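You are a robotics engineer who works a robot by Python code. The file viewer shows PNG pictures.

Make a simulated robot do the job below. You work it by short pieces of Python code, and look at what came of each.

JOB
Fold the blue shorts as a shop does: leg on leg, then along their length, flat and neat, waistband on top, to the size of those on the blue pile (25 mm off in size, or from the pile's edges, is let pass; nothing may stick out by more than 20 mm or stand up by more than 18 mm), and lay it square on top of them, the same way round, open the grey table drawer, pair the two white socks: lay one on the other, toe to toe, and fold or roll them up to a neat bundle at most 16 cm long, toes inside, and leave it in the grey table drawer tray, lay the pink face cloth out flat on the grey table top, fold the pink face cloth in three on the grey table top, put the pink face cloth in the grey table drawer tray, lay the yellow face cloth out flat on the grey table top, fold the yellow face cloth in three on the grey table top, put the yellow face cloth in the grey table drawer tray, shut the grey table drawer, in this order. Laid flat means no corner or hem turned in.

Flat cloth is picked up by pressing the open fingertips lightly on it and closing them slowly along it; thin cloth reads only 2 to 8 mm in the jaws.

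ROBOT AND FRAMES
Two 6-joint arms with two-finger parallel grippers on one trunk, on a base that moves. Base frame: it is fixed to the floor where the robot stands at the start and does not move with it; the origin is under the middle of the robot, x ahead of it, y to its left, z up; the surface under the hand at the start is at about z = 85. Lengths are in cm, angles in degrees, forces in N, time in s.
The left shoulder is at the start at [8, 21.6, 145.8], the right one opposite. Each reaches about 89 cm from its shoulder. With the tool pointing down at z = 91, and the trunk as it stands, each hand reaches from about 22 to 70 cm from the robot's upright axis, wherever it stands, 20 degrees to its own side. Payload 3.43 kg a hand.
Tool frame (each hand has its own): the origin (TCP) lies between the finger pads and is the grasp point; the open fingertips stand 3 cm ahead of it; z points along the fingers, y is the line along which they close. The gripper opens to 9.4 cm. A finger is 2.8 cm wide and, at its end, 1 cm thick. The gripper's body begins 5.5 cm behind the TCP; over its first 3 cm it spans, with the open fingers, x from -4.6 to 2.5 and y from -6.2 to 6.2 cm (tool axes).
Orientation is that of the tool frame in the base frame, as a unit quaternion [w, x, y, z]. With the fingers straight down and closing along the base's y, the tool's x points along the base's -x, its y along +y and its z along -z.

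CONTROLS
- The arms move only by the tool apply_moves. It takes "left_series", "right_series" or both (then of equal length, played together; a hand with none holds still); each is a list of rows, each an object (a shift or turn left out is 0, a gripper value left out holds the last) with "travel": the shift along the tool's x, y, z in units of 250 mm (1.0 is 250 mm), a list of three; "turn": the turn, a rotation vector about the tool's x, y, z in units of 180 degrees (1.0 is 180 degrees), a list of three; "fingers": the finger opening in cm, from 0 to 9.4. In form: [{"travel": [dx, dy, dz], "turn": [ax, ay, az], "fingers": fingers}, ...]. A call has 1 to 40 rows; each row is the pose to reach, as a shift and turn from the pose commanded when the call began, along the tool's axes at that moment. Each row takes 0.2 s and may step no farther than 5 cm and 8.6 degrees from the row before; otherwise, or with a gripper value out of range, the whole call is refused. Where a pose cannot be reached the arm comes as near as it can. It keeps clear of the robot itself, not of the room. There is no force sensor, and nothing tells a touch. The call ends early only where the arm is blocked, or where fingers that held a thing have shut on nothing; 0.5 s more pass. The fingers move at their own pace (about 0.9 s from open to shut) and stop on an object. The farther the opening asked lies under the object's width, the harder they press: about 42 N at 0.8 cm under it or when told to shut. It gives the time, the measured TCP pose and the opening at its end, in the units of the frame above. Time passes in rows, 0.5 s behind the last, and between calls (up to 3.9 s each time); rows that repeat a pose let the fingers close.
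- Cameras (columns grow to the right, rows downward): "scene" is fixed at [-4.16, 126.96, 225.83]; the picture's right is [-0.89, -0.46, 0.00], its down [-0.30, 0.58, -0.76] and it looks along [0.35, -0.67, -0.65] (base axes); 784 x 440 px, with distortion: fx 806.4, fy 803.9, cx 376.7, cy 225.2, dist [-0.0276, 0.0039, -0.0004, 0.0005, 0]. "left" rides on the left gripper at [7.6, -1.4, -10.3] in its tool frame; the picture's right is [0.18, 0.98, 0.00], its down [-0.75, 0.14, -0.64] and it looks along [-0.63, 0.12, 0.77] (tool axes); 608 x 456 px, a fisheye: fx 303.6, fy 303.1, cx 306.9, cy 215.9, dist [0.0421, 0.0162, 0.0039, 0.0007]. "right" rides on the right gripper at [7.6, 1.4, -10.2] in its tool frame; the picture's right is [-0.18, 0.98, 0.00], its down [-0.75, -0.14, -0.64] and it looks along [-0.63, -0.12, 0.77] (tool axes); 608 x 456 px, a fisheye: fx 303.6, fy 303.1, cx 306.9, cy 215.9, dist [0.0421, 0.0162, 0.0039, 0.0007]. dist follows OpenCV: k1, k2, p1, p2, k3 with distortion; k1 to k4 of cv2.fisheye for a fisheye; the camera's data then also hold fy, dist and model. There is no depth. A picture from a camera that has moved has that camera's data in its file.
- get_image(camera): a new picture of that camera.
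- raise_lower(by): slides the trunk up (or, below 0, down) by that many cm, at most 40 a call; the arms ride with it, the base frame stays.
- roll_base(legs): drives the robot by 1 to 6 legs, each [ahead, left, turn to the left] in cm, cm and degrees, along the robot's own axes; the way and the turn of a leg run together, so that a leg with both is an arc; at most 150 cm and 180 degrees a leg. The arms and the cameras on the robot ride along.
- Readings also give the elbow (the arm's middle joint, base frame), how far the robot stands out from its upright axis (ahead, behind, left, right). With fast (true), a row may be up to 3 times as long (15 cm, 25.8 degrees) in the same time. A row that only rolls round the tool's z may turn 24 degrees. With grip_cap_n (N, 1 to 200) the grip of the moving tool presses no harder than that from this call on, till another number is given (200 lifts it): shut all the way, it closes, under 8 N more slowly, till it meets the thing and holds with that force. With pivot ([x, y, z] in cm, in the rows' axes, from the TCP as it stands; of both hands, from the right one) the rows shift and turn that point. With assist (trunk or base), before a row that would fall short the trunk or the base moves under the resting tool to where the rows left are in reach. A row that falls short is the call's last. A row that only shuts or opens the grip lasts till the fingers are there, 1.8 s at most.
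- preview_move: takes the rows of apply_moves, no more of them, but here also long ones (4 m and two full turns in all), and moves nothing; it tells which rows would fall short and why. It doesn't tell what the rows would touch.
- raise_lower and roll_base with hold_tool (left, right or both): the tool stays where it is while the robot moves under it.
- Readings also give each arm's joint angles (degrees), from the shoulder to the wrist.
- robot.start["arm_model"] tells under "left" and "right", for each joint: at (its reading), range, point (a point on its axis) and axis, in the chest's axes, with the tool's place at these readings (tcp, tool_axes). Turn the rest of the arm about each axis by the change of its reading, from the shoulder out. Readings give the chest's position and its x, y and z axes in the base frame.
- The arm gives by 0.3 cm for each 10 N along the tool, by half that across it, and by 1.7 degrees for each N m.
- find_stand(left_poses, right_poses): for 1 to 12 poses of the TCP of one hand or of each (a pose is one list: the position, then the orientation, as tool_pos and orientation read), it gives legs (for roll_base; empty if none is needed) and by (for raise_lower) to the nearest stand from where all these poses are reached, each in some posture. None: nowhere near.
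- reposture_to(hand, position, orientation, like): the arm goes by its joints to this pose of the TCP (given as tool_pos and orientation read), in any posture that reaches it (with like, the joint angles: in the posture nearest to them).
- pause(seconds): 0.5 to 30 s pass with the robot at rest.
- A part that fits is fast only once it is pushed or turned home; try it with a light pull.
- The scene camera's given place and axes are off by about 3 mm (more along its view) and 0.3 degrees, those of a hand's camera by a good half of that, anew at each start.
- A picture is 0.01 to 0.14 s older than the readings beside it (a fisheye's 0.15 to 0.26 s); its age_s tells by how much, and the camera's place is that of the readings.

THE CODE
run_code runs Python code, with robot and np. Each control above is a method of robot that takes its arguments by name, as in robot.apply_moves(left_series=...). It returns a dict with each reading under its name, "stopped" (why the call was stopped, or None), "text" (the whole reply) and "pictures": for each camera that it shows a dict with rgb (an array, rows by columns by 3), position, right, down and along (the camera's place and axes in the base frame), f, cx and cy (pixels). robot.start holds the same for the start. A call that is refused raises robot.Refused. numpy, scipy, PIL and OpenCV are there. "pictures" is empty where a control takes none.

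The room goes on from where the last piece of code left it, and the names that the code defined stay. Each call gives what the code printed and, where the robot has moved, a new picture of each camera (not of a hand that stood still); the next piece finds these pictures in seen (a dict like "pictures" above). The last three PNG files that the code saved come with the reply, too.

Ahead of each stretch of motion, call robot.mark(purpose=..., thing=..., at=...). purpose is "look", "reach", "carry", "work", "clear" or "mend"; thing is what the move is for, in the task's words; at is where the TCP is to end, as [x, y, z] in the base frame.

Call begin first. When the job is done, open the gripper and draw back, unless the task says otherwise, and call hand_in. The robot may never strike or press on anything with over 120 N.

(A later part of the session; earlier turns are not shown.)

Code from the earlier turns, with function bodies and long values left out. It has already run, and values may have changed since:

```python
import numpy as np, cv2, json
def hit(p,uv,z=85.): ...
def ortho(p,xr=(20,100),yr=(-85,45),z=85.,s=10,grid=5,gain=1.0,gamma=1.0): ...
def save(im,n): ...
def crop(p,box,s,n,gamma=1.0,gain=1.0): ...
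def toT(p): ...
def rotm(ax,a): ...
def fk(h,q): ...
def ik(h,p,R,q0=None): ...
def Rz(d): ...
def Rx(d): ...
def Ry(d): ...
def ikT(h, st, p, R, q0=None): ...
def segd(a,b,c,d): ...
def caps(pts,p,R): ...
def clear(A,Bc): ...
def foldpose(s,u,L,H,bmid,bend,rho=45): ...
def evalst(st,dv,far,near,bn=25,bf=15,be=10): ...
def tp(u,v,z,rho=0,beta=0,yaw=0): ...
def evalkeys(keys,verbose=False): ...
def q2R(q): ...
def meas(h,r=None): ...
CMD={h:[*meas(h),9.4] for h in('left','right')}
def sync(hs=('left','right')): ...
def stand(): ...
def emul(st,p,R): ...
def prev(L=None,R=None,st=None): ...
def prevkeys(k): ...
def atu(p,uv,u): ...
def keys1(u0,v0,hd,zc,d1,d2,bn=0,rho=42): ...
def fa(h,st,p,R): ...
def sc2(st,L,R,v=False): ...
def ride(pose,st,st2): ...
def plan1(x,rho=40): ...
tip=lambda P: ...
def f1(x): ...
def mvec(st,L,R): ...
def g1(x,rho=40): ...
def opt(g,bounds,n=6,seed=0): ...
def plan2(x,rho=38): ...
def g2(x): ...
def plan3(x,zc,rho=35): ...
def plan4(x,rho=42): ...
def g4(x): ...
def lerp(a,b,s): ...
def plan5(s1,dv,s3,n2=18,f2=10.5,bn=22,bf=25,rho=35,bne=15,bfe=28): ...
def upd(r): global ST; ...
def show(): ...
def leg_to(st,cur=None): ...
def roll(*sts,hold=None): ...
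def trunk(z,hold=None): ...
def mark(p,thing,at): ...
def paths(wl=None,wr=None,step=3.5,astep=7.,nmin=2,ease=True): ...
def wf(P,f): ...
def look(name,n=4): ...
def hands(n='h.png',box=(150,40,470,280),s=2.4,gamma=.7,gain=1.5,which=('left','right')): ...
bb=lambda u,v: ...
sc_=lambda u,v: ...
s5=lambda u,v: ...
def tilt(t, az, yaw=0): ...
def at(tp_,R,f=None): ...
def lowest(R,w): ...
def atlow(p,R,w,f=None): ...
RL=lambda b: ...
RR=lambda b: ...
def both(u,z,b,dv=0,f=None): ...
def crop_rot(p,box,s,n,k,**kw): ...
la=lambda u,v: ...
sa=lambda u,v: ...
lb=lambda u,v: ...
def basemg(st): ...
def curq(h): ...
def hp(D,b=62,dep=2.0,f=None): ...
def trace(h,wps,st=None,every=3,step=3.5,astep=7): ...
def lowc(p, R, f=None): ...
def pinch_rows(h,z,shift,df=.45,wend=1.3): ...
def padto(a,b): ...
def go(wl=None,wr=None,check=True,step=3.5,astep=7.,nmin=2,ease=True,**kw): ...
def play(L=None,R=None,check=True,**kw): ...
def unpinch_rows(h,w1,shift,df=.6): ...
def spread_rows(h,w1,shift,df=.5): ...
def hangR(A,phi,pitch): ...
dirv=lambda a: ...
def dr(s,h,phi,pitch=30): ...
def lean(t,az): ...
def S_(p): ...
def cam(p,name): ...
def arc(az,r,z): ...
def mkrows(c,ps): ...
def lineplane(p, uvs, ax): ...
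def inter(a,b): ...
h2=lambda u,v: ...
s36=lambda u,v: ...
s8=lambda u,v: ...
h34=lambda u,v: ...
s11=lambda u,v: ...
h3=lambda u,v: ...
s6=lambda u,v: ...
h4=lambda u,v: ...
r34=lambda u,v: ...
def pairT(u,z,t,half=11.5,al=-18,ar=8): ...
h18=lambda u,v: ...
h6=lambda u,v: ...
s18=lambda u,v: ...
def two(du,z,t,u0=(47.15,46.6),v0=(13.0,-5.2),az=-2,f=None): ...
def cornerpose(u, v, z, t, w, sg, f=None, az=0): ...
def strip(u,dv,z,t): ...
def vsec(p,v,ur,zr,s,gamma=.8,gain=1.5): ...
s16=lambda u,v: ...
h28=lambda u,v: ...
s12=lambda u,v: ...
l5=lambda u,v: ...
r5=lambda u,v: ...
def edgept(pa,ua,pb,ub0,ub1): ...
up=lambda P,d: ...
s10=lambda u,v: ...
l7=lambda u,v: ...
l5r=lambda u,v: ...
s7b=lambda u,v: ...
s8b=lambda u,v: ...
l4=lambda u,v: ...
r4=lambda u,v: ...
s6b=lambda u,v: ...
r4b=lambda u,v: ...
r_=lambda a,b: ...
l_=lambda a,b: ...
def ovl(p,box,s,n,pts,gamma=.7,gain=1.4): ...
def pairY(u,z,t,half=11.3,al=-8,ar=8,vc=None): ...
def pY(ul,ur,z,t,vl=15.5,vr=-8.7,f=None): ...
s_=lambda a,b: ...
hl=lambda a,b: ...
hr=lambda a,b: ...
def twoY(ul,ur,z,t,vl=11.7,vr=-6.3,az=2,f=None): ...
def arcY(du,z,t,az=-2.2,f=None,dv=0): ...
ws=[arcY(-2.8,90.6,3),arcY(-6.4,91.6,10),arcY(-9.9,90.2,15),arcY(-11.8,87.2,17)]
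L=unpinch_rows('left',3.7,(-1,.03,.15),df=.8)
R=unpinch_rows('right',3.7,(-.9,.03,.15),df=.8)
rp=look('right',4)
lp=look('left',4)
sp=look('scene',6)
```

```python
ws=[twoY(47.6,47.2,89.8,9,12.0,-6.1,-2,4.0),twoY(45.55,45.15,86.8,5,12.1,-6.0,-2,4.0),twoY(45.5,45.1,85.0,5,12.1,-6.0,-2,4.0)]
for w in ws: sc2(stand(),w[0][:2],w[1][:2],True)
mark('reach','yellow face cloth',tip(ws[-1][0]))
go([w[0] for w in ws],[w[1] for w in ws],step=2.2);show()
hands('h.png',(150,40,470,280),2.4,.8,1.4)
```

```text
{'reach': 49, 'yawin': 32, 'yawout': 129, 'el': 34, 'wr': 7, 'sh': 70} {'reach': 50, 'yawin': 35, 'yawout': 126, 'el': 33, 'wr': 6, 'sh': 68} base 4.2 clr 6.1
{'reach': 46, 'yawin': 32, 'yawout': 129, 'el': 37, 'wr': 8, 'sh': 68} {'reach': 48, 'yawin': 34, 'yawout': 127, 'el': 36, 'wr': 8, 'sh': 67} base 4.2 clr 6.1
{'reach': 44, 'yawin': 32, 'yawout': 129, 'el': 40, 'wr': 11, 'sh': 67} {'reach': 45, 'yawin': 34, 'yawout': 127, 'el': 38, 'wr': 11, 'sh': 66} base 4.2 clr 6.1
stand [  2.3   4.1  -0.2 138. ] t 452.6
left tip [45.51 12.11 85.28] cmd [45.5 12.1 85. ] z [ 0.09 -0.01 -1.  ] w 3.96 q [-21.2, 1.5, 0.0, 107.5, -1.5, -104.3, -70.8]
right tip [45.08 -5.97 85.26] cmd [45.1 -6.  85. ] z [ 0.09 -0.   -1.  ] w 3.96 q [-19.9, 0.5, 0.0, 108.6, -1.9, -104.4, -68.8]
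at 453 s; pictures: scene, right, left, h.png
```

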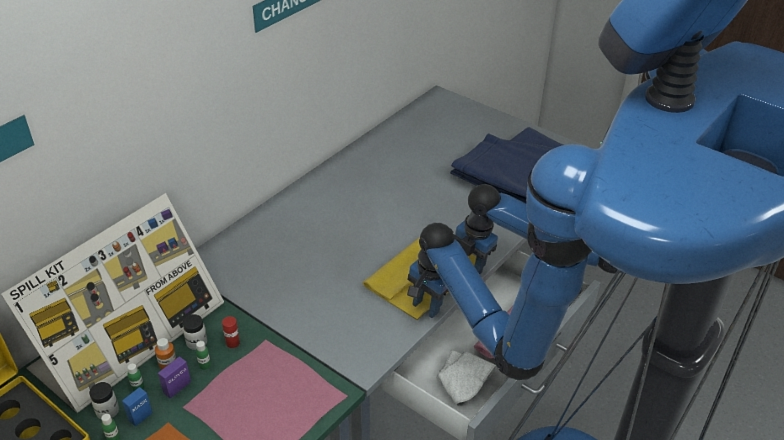

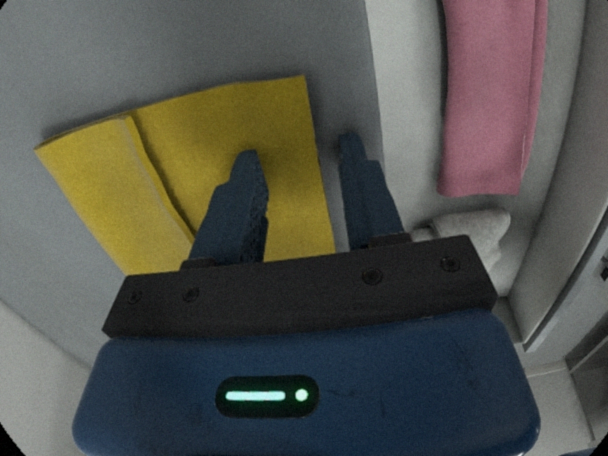

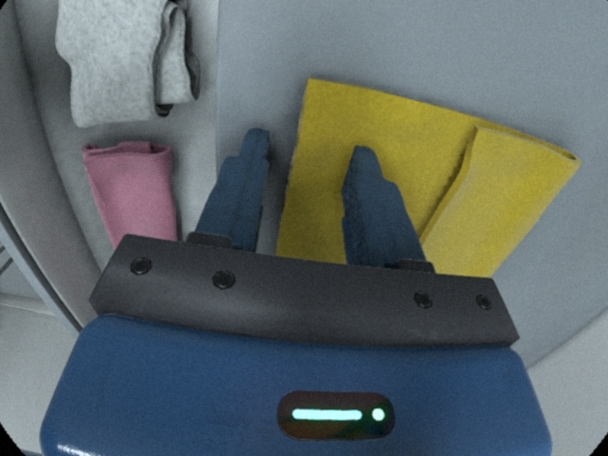

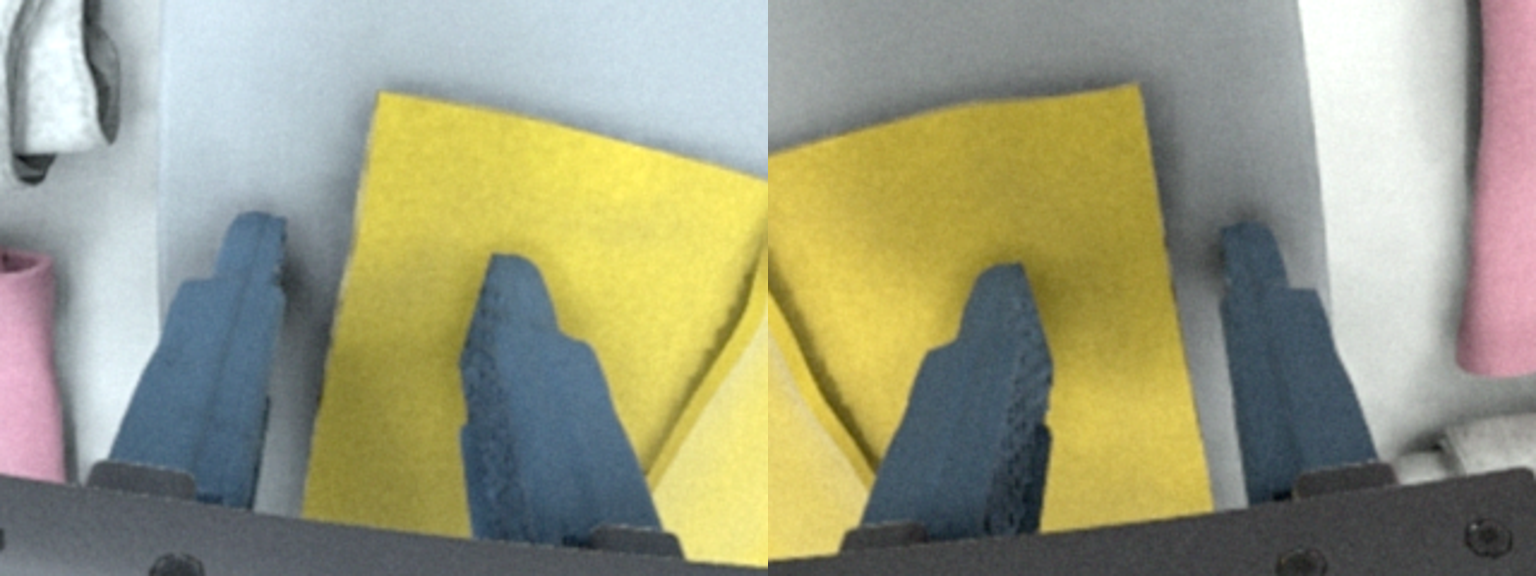

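```python
sh=(.8,-.03,0)
L=pinch_rows('left',None,sh,df=.4,wend=1.3);R=pinch_rows('right',None,sh,df=.4,wend=1.3)
mark('work','yellow face cloth',tip(L[-1]));play(L,R);show()
U0=(tip(CMD['left']),tip(CMD['right']))
w=arcY(.6,87.6,6);go([w[0]],[w[1]],step=1.4);show()
hands('h.png',(150,40,470,280),2.4,.8,1.4)
```

```text
stand [  2.3   4.1  -0.2 138. ] t 454.8
left tip [46.77 12.02 85.27] cmd [46.9  12.05 85.  ] z [ 0.09 -0.   -1.  ] w 0.76 q [-20.7, 3.4, 0.0, 105.2, -1.7, -103.8, -71.3]
right tip [46.36 -6.04 85.27] cmd [46.5  -6.05 85.  ] z [ 0.09 -0.01 -1.  ] w 0.68 q [-19.2, 2.4, 0.0, 106.4, -2.0, -104.1, -69.5]
stand [  2.3   4.1  -0.2 138. ] t 455.8
left tip [47.48 12.02 87.65] cmd [47.5  12.02 87.6 ] z [ 0.1  -0.   -0.99] w 0.72 q [-20.5, 4.7, 0.0, 108.1, -1.9, -107.2, -71.7]
right tip [47.09 -6.07 87.6 ] cmd [47.1  -6.08 87.6 ] z [ 0.1  -0.   -0.99] w 0.56 q [-19.1, 3.7, 0.0, 109.2, -2.3, -107.5, -69.8]
at 456 s; pictures: scene, right, left, h.png
```

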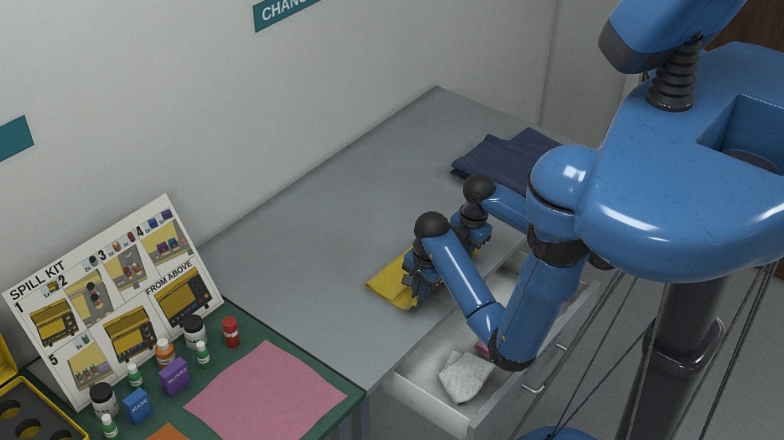

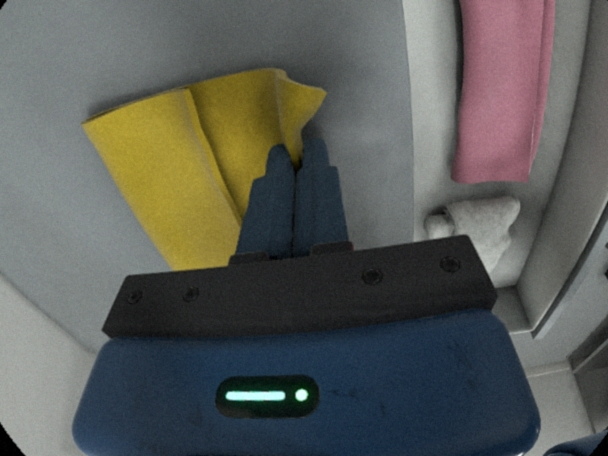

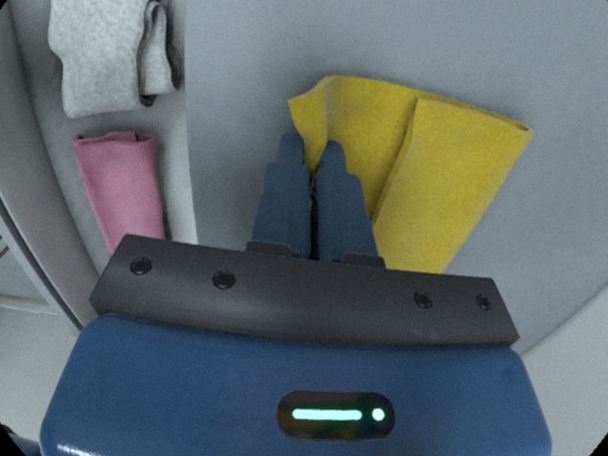

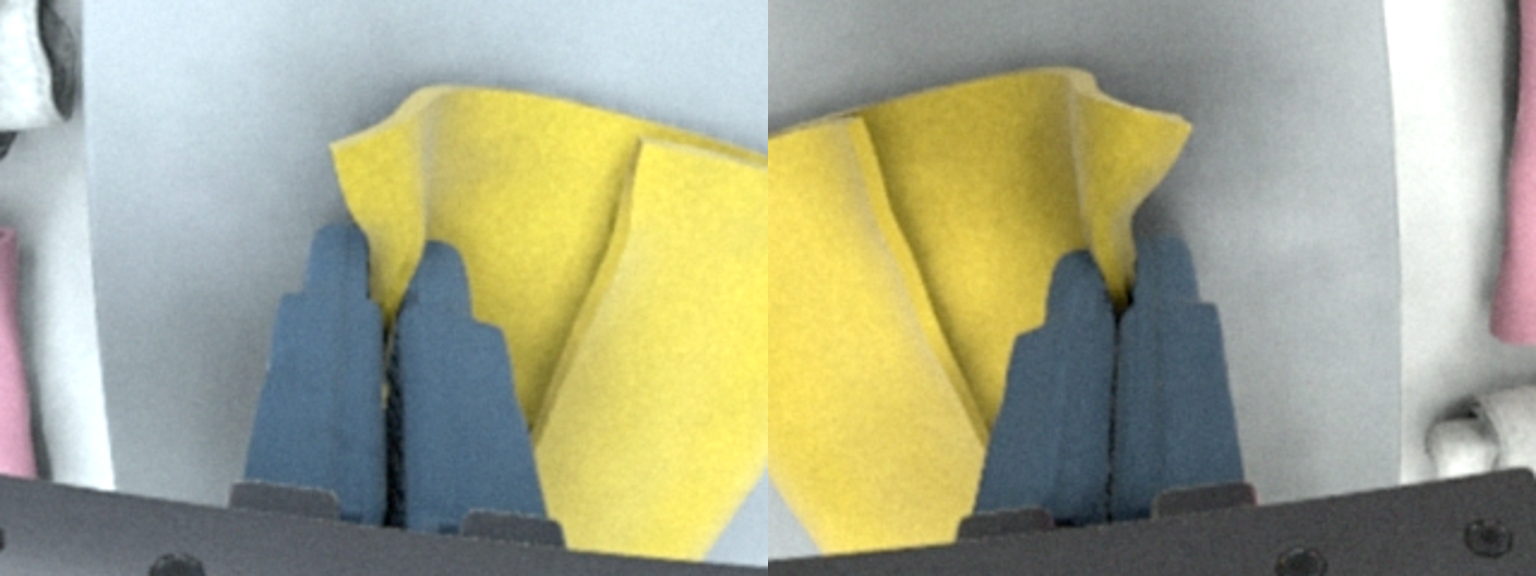

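```python
rp=look('right',2);lp=look('left',2)
fl=hit(lp,(532,132),85.9);fr=hit(rp,(83,125),85.9);print(fl,fr)
sft=np.clip((fl[0]-62.6+fr[0]-61.9)/2,-1,0);print(sft)
ws=[arcY(2.8,90.5,8),arcY(6.2+sft,91.6,6),arcY(9.8+1.5*sft,90.5,1),arcY(11.9+2*sft,87.8,-6)]
for w in ws: sc2(stand(),w[0][:2],w[1][:2],True)
mark('work','yellow face cloth',tip(ws[-1][0]))
go([w[0] for w in ws],[w[1] for w in ws],step=1.8);show()
rp=look('right',4);lp=look('left',4);sp=look('scene',6)
hands('h.png',(130,20,490,280),2.1,.8,1.4)
save(np.hstack([ortho(lp,(45,68),(-15,22),86,20,gain=1.4),ortho(rp,(45,68),(-15,22),86,20,gain=1.4)]),'a.png')
crop(sp,(340,220,500,330),6,'c.png',.8,1.2)
```

```text
[62.48 15.72 85.9 ] [ 61.26 -11.16  85.9 ]
-0.3838575446687571
{'reach': 46, 'yawin': 34, 'yawout': 127, 'el': 38, 'wr': 5, 'sh': 74} {'reach': 47, 'yawin': 36, 'yawout': 125, 'el': 36, 'wr': 5, 'sh': 72} base 4.2 clr 6.1
{'reach': 41, 'yawin': 35, 'yawout': 126, 'el': 44, 'wr': 3, 'sh': 80} {'reach': 42, 'yawin': 38, 'yawout': 123, 'el': 42, 'wr': 3, 'sh': 78} base 4.2 clr 6.1
{'reach': 30, 'yawin': 37, 'yawout': 124, 'el': 56, 'wr': 4, 'sh': 87} {'reach': 32, 'yawin': 40, 'yawout': 121, 'el': 54, 'wr': 3, 'sh': 86} base 4.2 clr 6.1
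{'reach': 20, 'yawin': 38, 'yawout': 123, 'el': 72, 'wr': 6, 'sh': 94} {'reach': 21, 'yawin': 41, 'yawout': 120, 'el': 69, 'wr': 5, 'sh': 92} base 4.2 clr 6.1
stand [  2.3   4.1  -0.2 138. ] t 458.4
left tip [58.03 11.61 87.87] cmd [58.02 11.62 87.8 ] z [-0.1  -0.   -0.99] w 0.72 q [-14.9, 28.2, 0.0, 74.7, 1.8, -108.6, -76.2]
right tip [57.58 -6.46 87.8 ] cmd [57.62 -6.48 87.8 ] z [-0.1   0.   -0.99] w 0.56 q [-12.9, 26.7, 0.0, 77.1, 1.7, -109.3, -75.1]
at 458 s; pictures: scene, right, left, h.png, a.png, c.png
```

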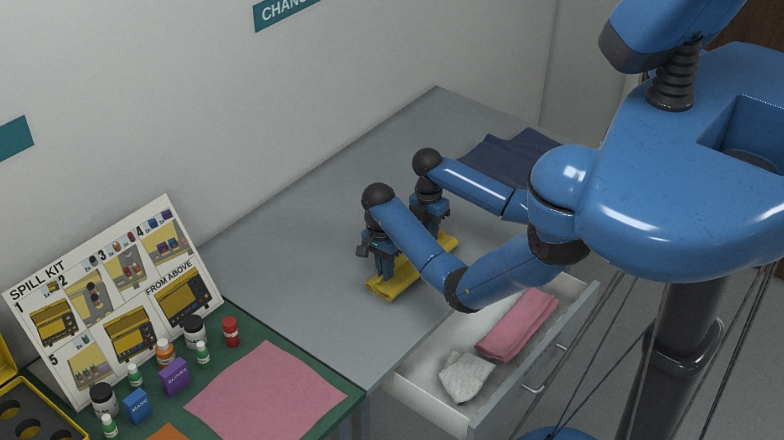

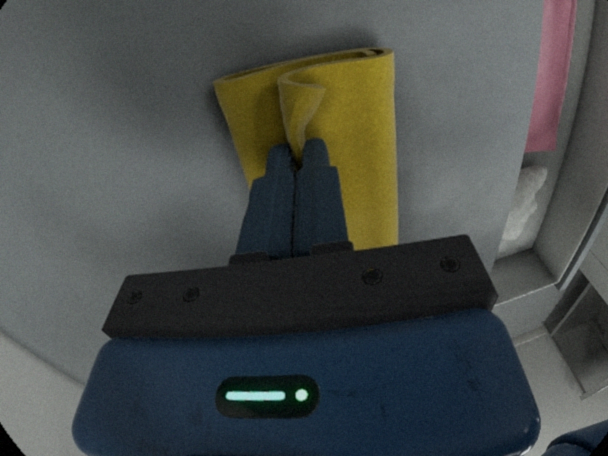

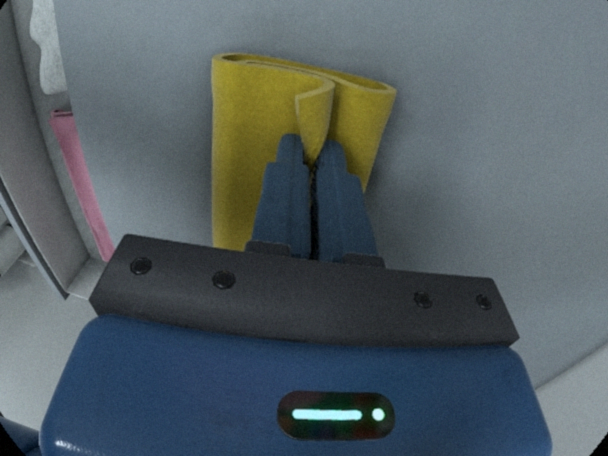

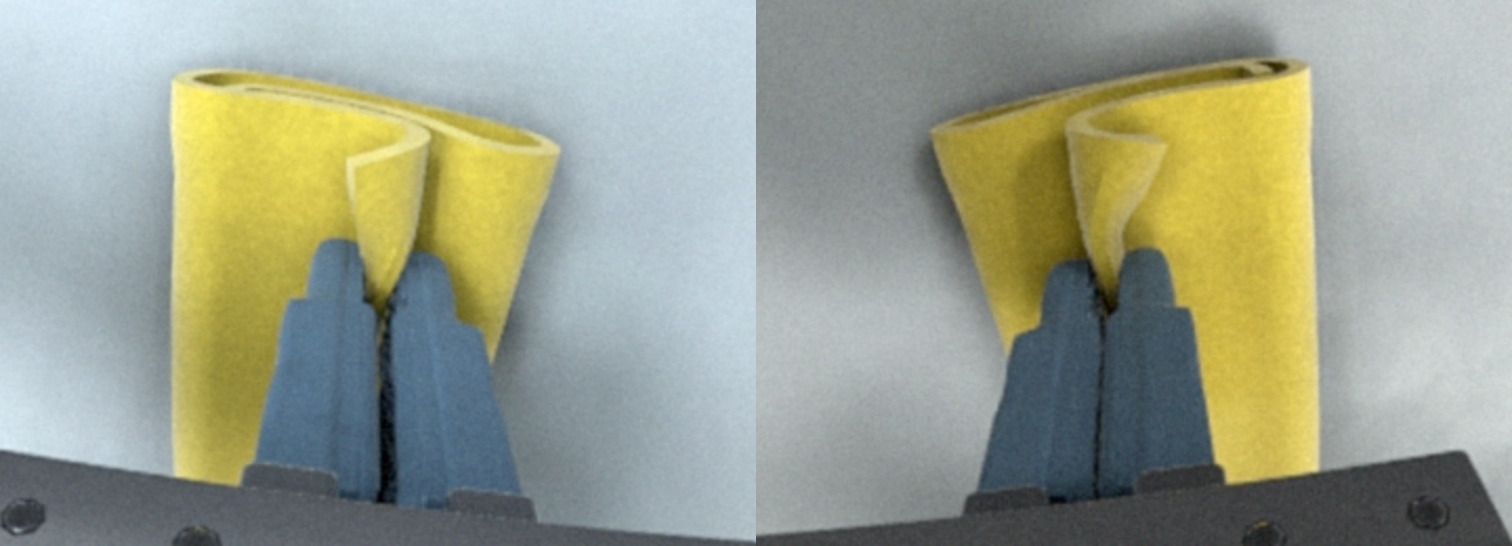

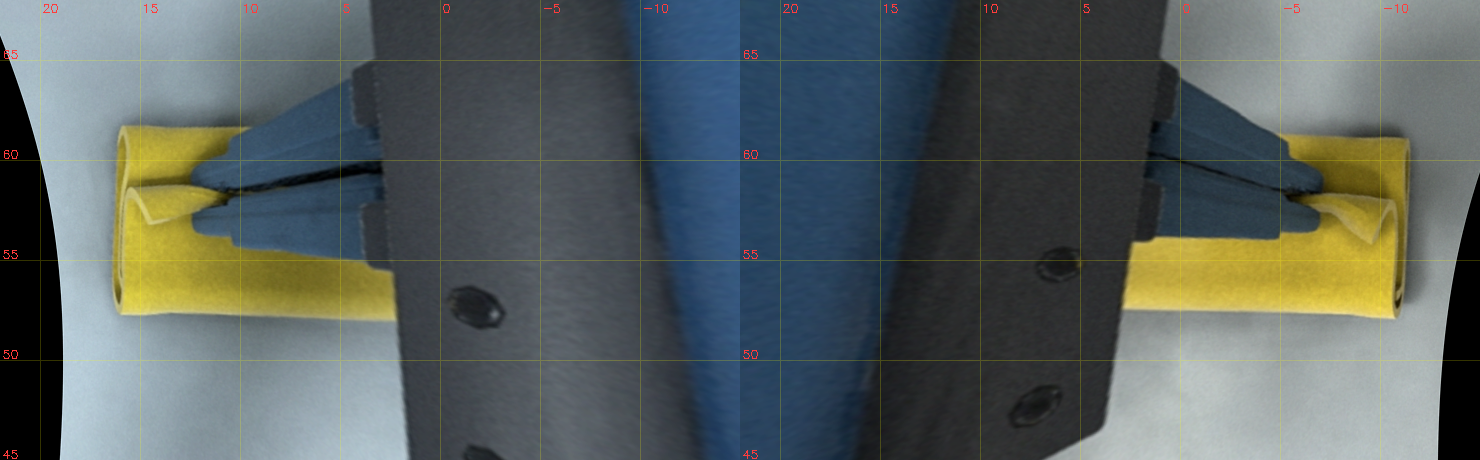

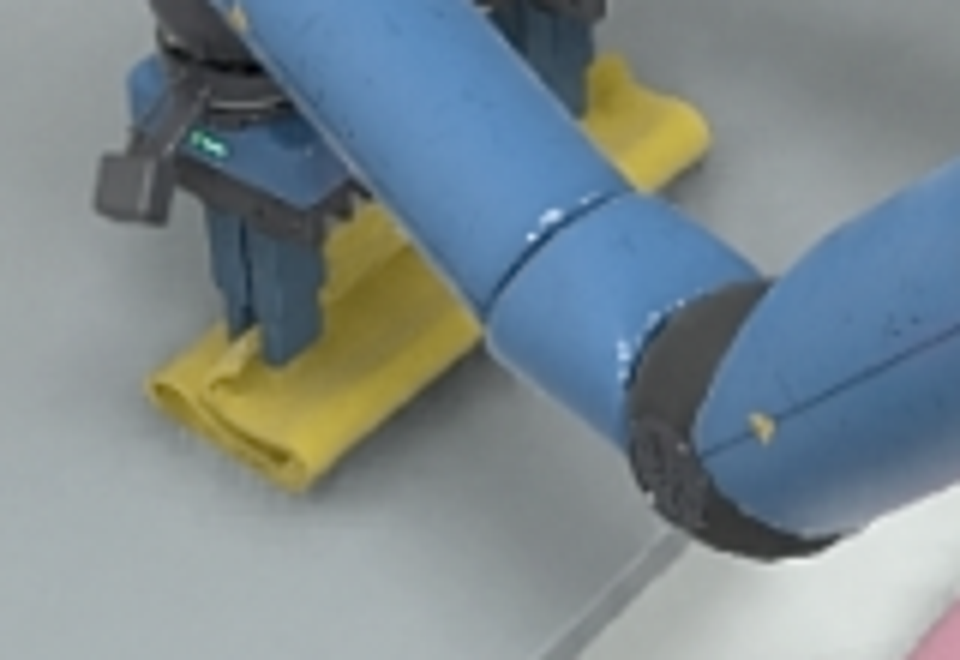

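```python
L=unpinch_rows('left',3.9,(1,-.03,.1),df=.8);R=unpinch_rows('right',3.9,(1,-.03,.1),df=.8)
mark('clear','yellow face cloth',(59.6,11.6,88));play(L,R);show()
hands('h.png',(130,20,490,280),2.1,.8,1.4)
sp=look('scene',6);crop(sp,(340,220,500,330),6,'c.png',.8,1.2)
```

```text
stand [  2.3   4.1  -0.2 138. ] t 459.8
left tip [59.53 11.59 87.99] cmd [59.51 11.58 87.95] z [-0.1  -0.   -0.99] w 3.72 q [-14.5, 30.8, 0.0, 70.6, 1.7, -107.1, -76.6]
right tip [59.21 -6.55 87.95] cmd [59.19 -6.53 87.96] z [-0.1   0.01 -0.99] w 3.7 q [-12.4, 29.5, 0.0, 72.8, 1.6, -107.9, -75.6]
at 460 s; pictures: scene, right, left, h.png, c.png
```

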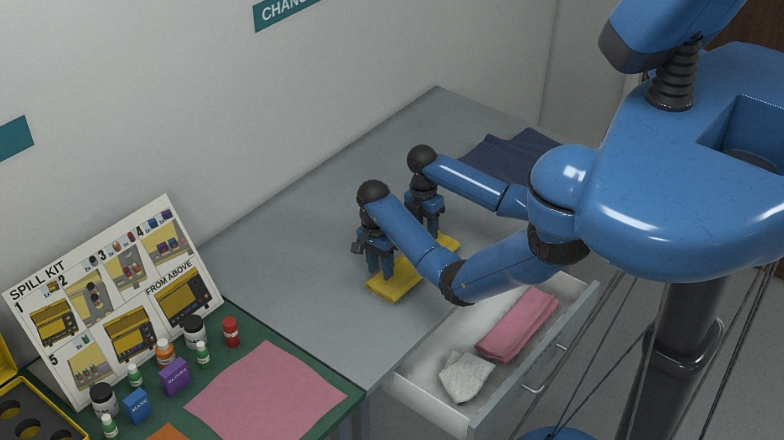

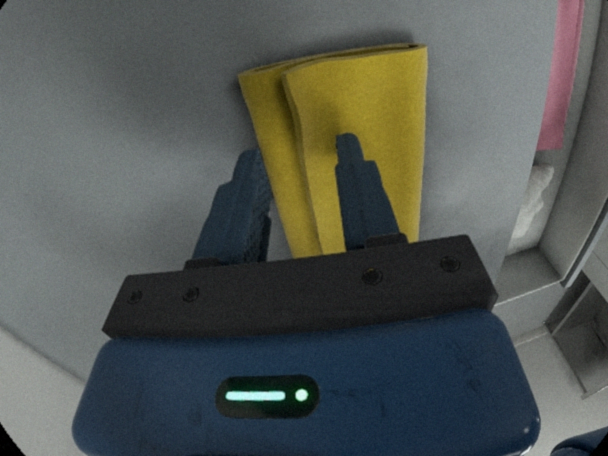

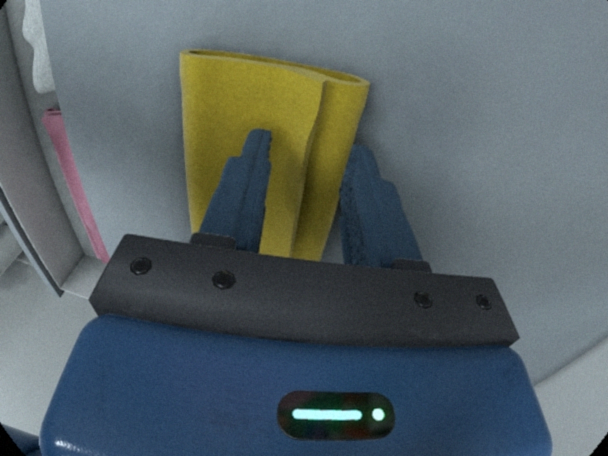

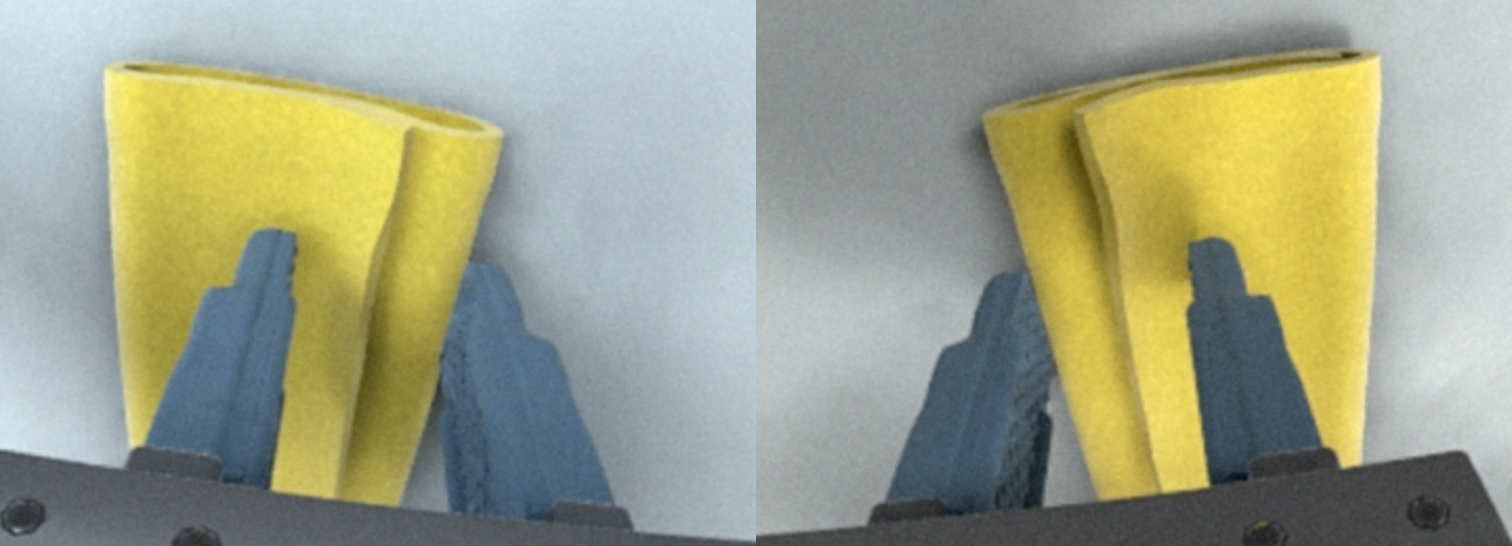

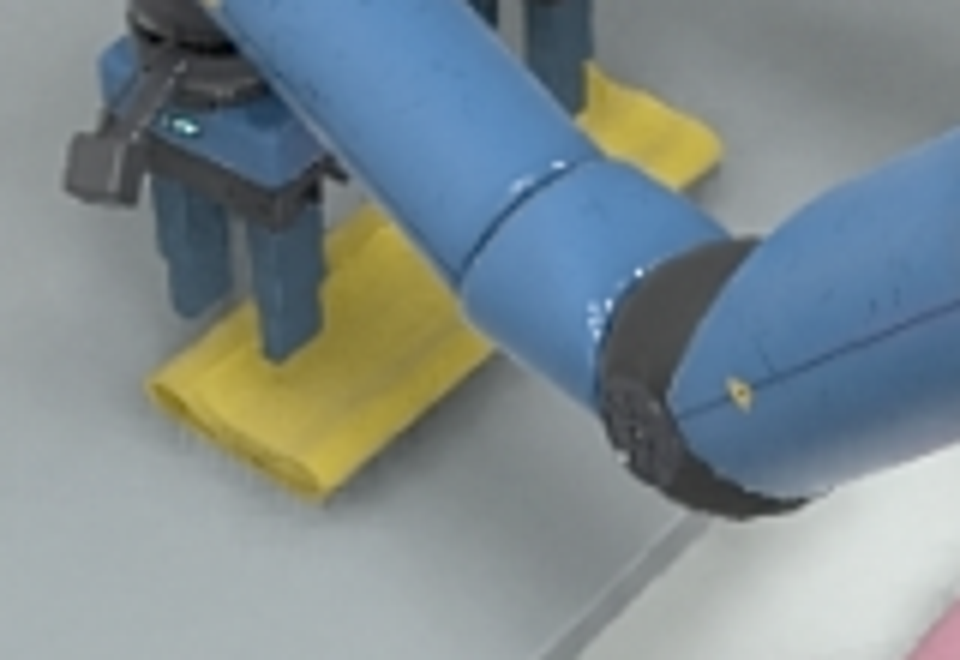

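```python
ws=[twoY(58.2,57.9,90.2,-1,11.6,-6.5,-2,4.5),twoY(52.5,52.2,90.6,5,11.8,-6.3,-2,4.5)]
for w in ws: sc2(stand(),w[0][:2],w[1][:2],True)
mark('reach','yellow face cloth',tip(ws[-1][0]))
rp0,lp0=look('right',4),look('left',4)
go([w[0] for w in ws],[w[1] for w in ws],step=2.2);show()
rp=look('right',4);lp=look('left',4);sp=look('scene',8)
hands('h.png',(130,20,490,280),2.1,.8,1.4)
save(np.hstack([ortho(lp,(45,68),(-15,22),86.2,20,gain=1.4),ortho(rp,(45,68),(-15,22),86.2,20,gain=1.4)]),'a.png')
save(vsec(sp,16.1,(48,65),(83,90),60),'c.png')
```

```text
{'reach': 25, 'yawin': 38, 'yawout': 123, 'el': 64, 'wr': 5, 'sh': 92} {'reach': 27, 'yawin': 41, 'yawout': 120, 'el': 61, 'wr': 4, 'sh': 90} base 4.2 clr 6.1
{'reach': 39, 'yawin': 35, 'yawout': 126, 'el': 45, 'wr': 4, 'sh': 80} {'reach': 41, 'yawin': 38, 'yawout': 123, 'el': 43, 'wr': 4, 'sh': 78} base 4.2 clr 6.1
stand [  2.3   4.1  -0.2 138. ] t 461.3
left tip [52.4  11.82 90.73] cmd [52.5 11.8 90.6] z [ 0.09 -0.01 -1.  ] w 4.52 q [-18.1, 13.7, 0.0, 102.1, -1.3, -110.8, -73.9]
right tip [52.1  -6.33 90.68] cmd [52.2 -6.3 90.6] z [ 0.09 -0.   -1.  ] w 4.5 q [-16.2, 12.8, 0.0, 103.3, -1.6, -111.2, -72.8]
at 461 s; pictures: scene, right, left, h.png, a.png, c.png
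```

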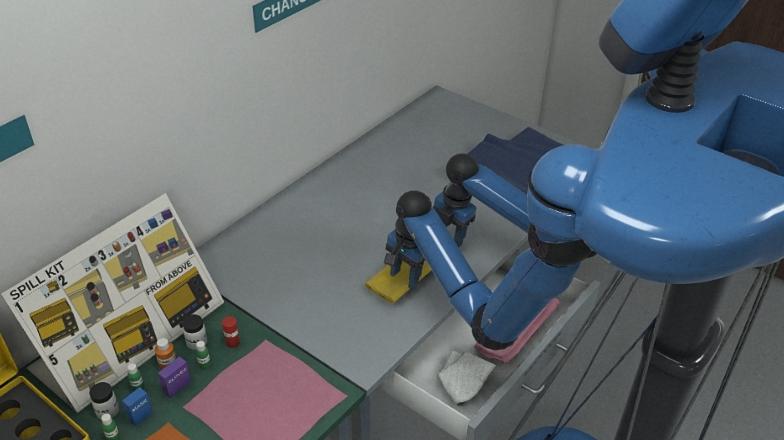

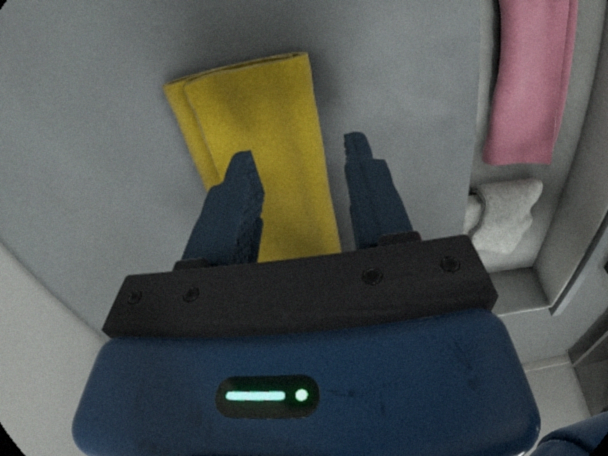

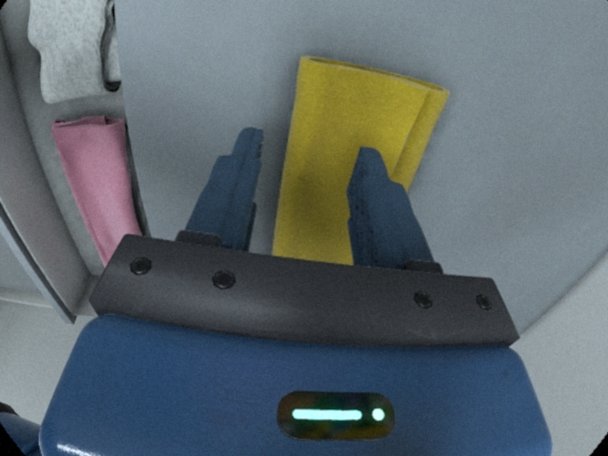

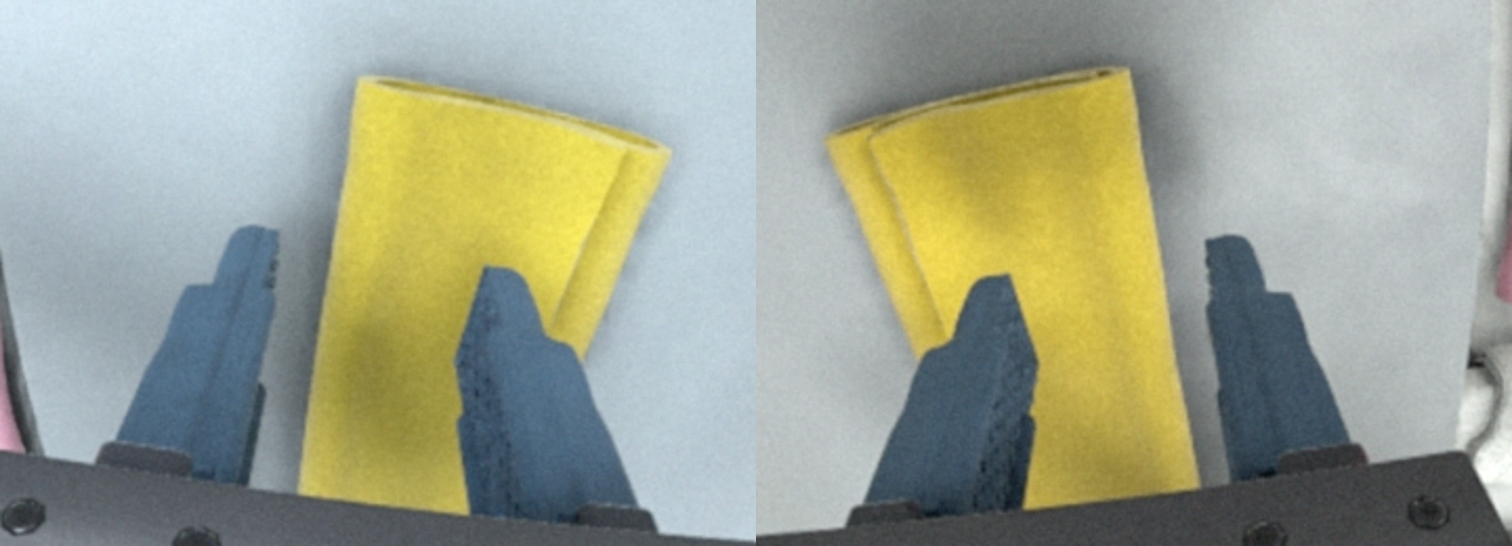

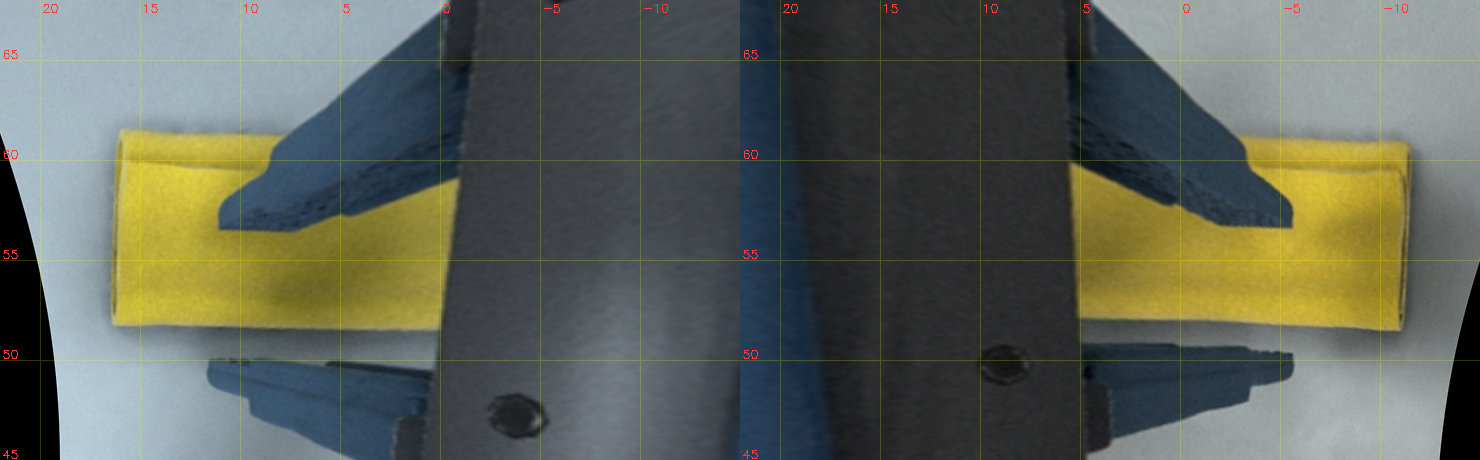

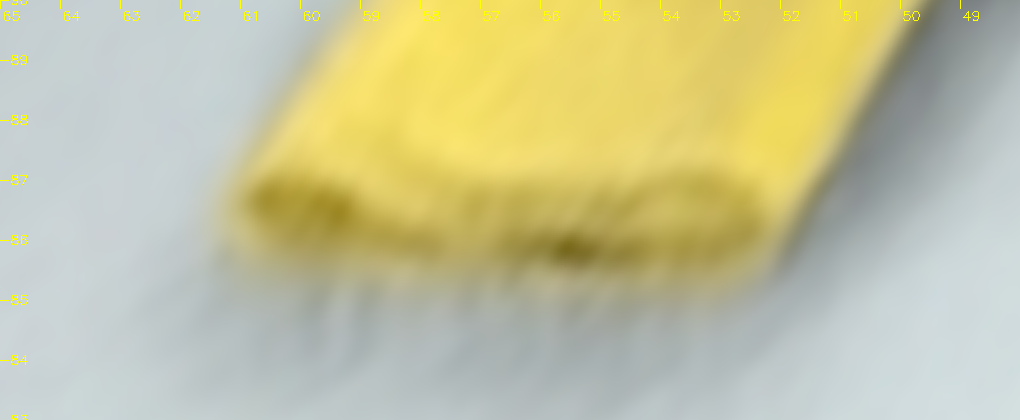

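```python
sp=look('scene',8)
save(np.hstack([ortho(rp,(10,45),(-30,32),81.1,12,gain=1.5),ortho(rp,(10,45),(-30,32),74,12,gain=1.5)]),'a.png')
save(ortho(lp,(10,45),(-30,32),74.5,14,gain=1.5),'b.png')
wr=[at((38,-9,91.5),tilt(5,0,90)),at((27.8,-11,86.5),tilt(3,0,90)),at((26.3,-11,78.6),tilt(0,0,90))]
for x in wr: sc2(stand(),CMD['left'][:2],x[:2],True)
L,R=paths(None,wr,step=3.5);print(prev(None,R))
st2=np.array([-8.7,4.1,-.2,138.])
sc2(st2,CMD['left'][:2],at((15.3,-11,78.6),tilt(0,0,90))[:2],True)
for tz in (138,142,146):
    st=np.r_[st2[:3],tz]
    print(tz,[round(sc2(st,*[x[:2] for x in twoY(u,u,z,t,*vv,0)])) for u,z,t,vv in[(53,85.5,13,(11.8,-6.3)),(54,86,20,(11.8,-6.3)),(53,95,25,(11.8,-6.3)),(42,95,25,(6,-12)),(35,88,30,(2.5,-15.5)),(36,80,35,(2.5,-15.5)),(27.5,74.5,35,(2.5,-15.5)),(25,77,30,(2.5,-15.5)),(24,88,10,(2.5,-15.5))]])
```

```text
{'reach': 39, 'yawin': 35, 'yawout': 126, 'el': 45, 'wr': 4, 'sh': 80} {'reach': 66, 'yawin': 36, 'yawout': 125, 'el': 17, 'wr': -2, 'sh': 57} base 4.2 clr 13.3
{'reach': 39, 'yawin': 35, 'yawout': 126, 'el': 45, 'wr': 4, 'sh': 80} {'reach': 71, 'yawin': 32, 'yawout': 129, 'el': 12, 'wr': 11, 'sh': 38} base 4.2 clr 18.4
{'reach': 39, 'yawin': 35, 'yawout': 126, 'el': 45, 'wr': 4, 'sh': 80} {'reach': 57, 'yawin': 32, 'yawout': 129, 'el': 25, 'wr': 23, 'sh': 37} base 4.2 clr 19.2
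right hand would fall short: row 4, 5 (row 4: joint 5 at its end (1 is at the shoulder); short by 1.1 cm and 0.0 degrees; another posture of the arm reaches the last pose; with assist the robot looks for a place from which the rows are in reach)
{'reach': 21, 'yawin': 39, 'yawout': 122, 'el': 71, 'wr': 13, 'sh': 96} {'reach': 57, 'yawin': 32, 'yawout': 129, 'el': 26, 'wr': 23, 'sh': 37} base 12.3 clr 19.6
138 [12, 12, 12, 12, 10, 9, -3, -5, 6]
142 [12, 12, 12, 12, 10, 9, -3, -5, 6]
146 [11, 12, 12, 12, 10, 9, -3, -5, 6]
at 461 s; pictures: scene, a.png, b.png
```

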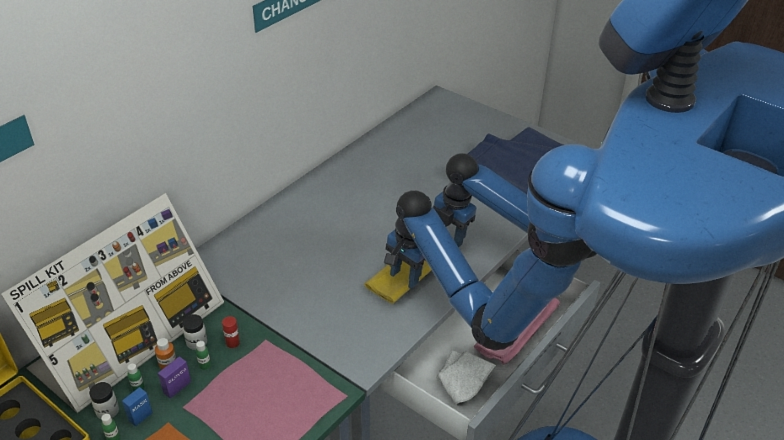

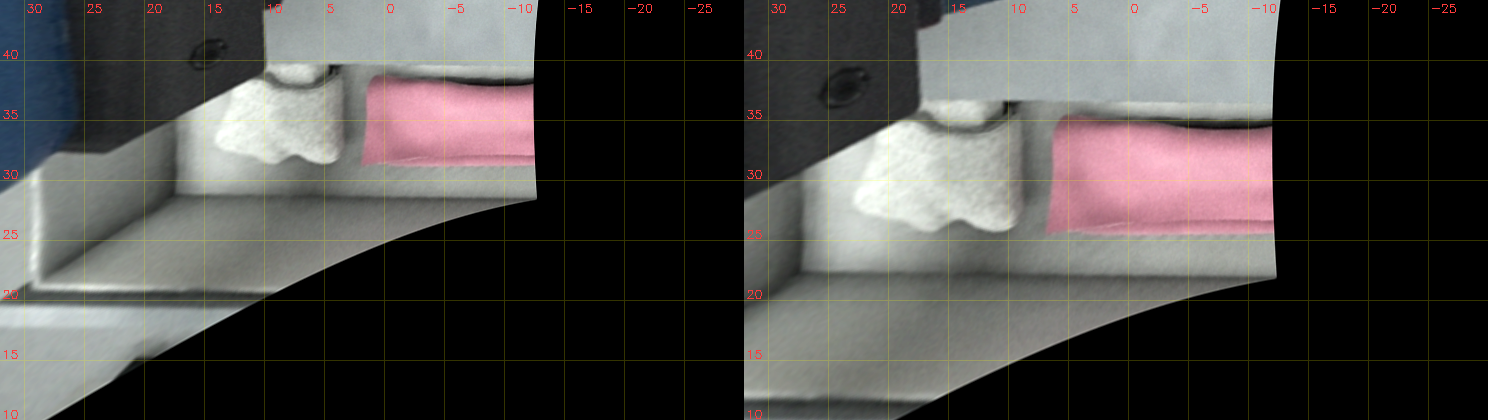

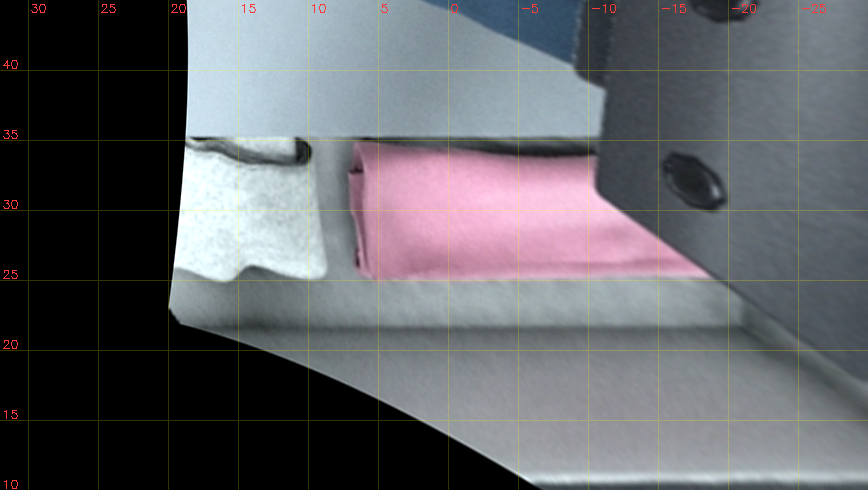

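```python
wr=[at((38,-9,89.6),tilt(8,0,90)),at((28.0,-11,85.5),tilt(3,0,90)),at((26.0,-11,78.6),tilt(0,0,90))]
for x in wr: sc2(stand(),CMD['left'][:2],x[:2],True)
L,R=paths(None,wr,step=3.5);t=prev(None,R);print(t)
print(np.array([tip(x) for x in R]).round(1))
if 'short' not in t:
    mark('reach','grey table drawer',tip(wr[-1]));play(None,R);show()
    rp=look('right',3);crop(rp,(100,0,608,330),2,'a.png',.8,1.4)
```

```text
{'reach': 39, 'yawin': 35, 'yawout': 126, 'el': 45, 'wr': 4, 'sh': 80} {'reach': 65, 'yawin': 35, 'yawout': 126, 'el': 18, 'wr': 6, 'sh': 54} base 4.2 clr 13.7
{'reach': 39, 'yawin': 35, 'yawout': 126, 'el': 45, 'wr': 4, 'sh': 80} {'reach': 69, 'yawin': 33, 'yawout': 128, 'el': 14, 'wr': 13, 'sh': 38} base 4.2 clr 18.4
{'reach': 39, 'yawin': 35, 'yawout': 126, 'el': 45, 'wr': 4, 'sh': 80} {'reach': 57, 'yawin': 32, 'yawout': 129, 'el': 25, 'wr': 23, 'sh': 36} base 4.2 clr 19.2
every row is in reach
[[ 50.2  -6.7  90.6]
 [ 47.9  -7.1  90.5]
 [ 45.2  -7.6  90.3]
 [ 41.9  -8.2  90.1]
 [ 38.3  -8.9  89.6]
 [ 34.2  -9.8  88.8]
 [ 30.2 -10.7  87.2]
 [ 28.  -11.   85.5]
 [ 26.9 -11.   83.3]
 [ 26.2 -11.   80.9]
 [ 26.  -11.   78.6]]
stand [  2.3   4.1  -0.2 138. ] t 464.0
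left tip [52.51 11.81 90.63] cmd [52.5 11.8 90.6] z [ 0.09 -0.01 -1.  ] w 4.52 q [-18.1, 13.8, 0.0, 101.8, -1.3, -110.8, -73.9]
right tip [ 26.03 -11.03  78.59] cmd [ 26.  -11.   78.6] z [ 0.  0. -1.] w 4.5 q [-22.9, -29.2, 0.0, 121.5, 0.0, -92.2, -67.4]
at 464 s; pictures: scene, right, a.png
```

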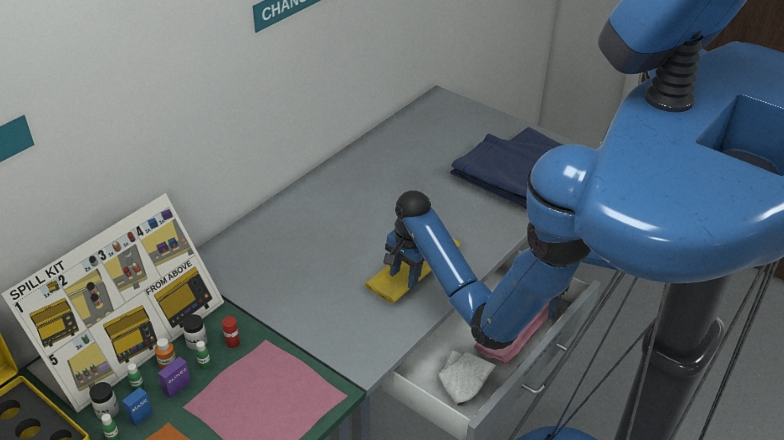

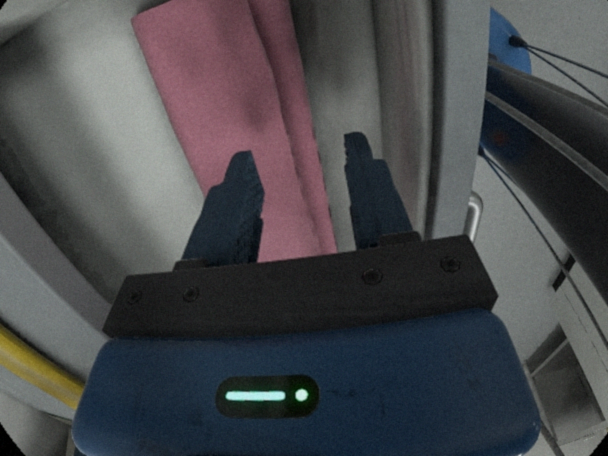

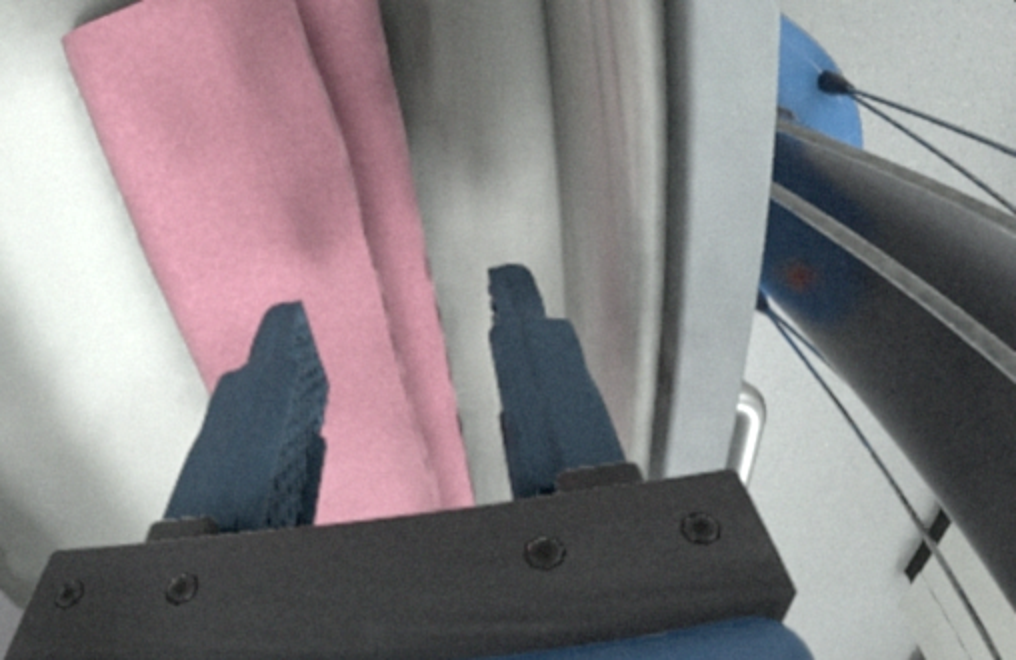

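```python
mark('work','grey table drawer',(15,-11,78.6))
c=stand()
r=roll((c[0]-11,c[1],c[2]),hold='left');print(r['stopped']);show()
print(r['text'][:200])
rp=look('right',3);sp=look('scene',6)
save(np.hstack([ortho(rp,(0,45),(-30,15),81.1,12,gain=1.5),ortho(rp,(0,45),(-30,15),74.3,12,gain=1.5)]),'a.png')
```

```text
None
stand [ -8.9   3.9  -0.4 138. ] t 470.4
left tip [52.59 11.82 90.65] cmd [52.59 11.82 90.65] z [ 0.09 -0.01 -1.  ] w 4.52 q [-14.4, 30.5, 0.0, 76.0, -0.9, -101.6, -77.4]
right tip [ 15.15 -11.    78.58] cmd [ 15.15 -11.    78.58] z [ 0.01  0.   -1.  ] w 4.46 q [-23.0, -29.3, 0.0, 121.5, -0.1, -92.0, -67.3]
t: 470.4
left_tool_pos: [53.64, 1.07, 93.64]
left_orientation: [0.035, 0.785, 0.619, 0.026]
left_gripper_width: 4.52
left_joint angles: [-14.4, 30.5, 0.0, 76.0, -0.9, -101.6, -77.4]
left_elbow: [23.7,
at 470 s; pictures: scene, right, a.png
```

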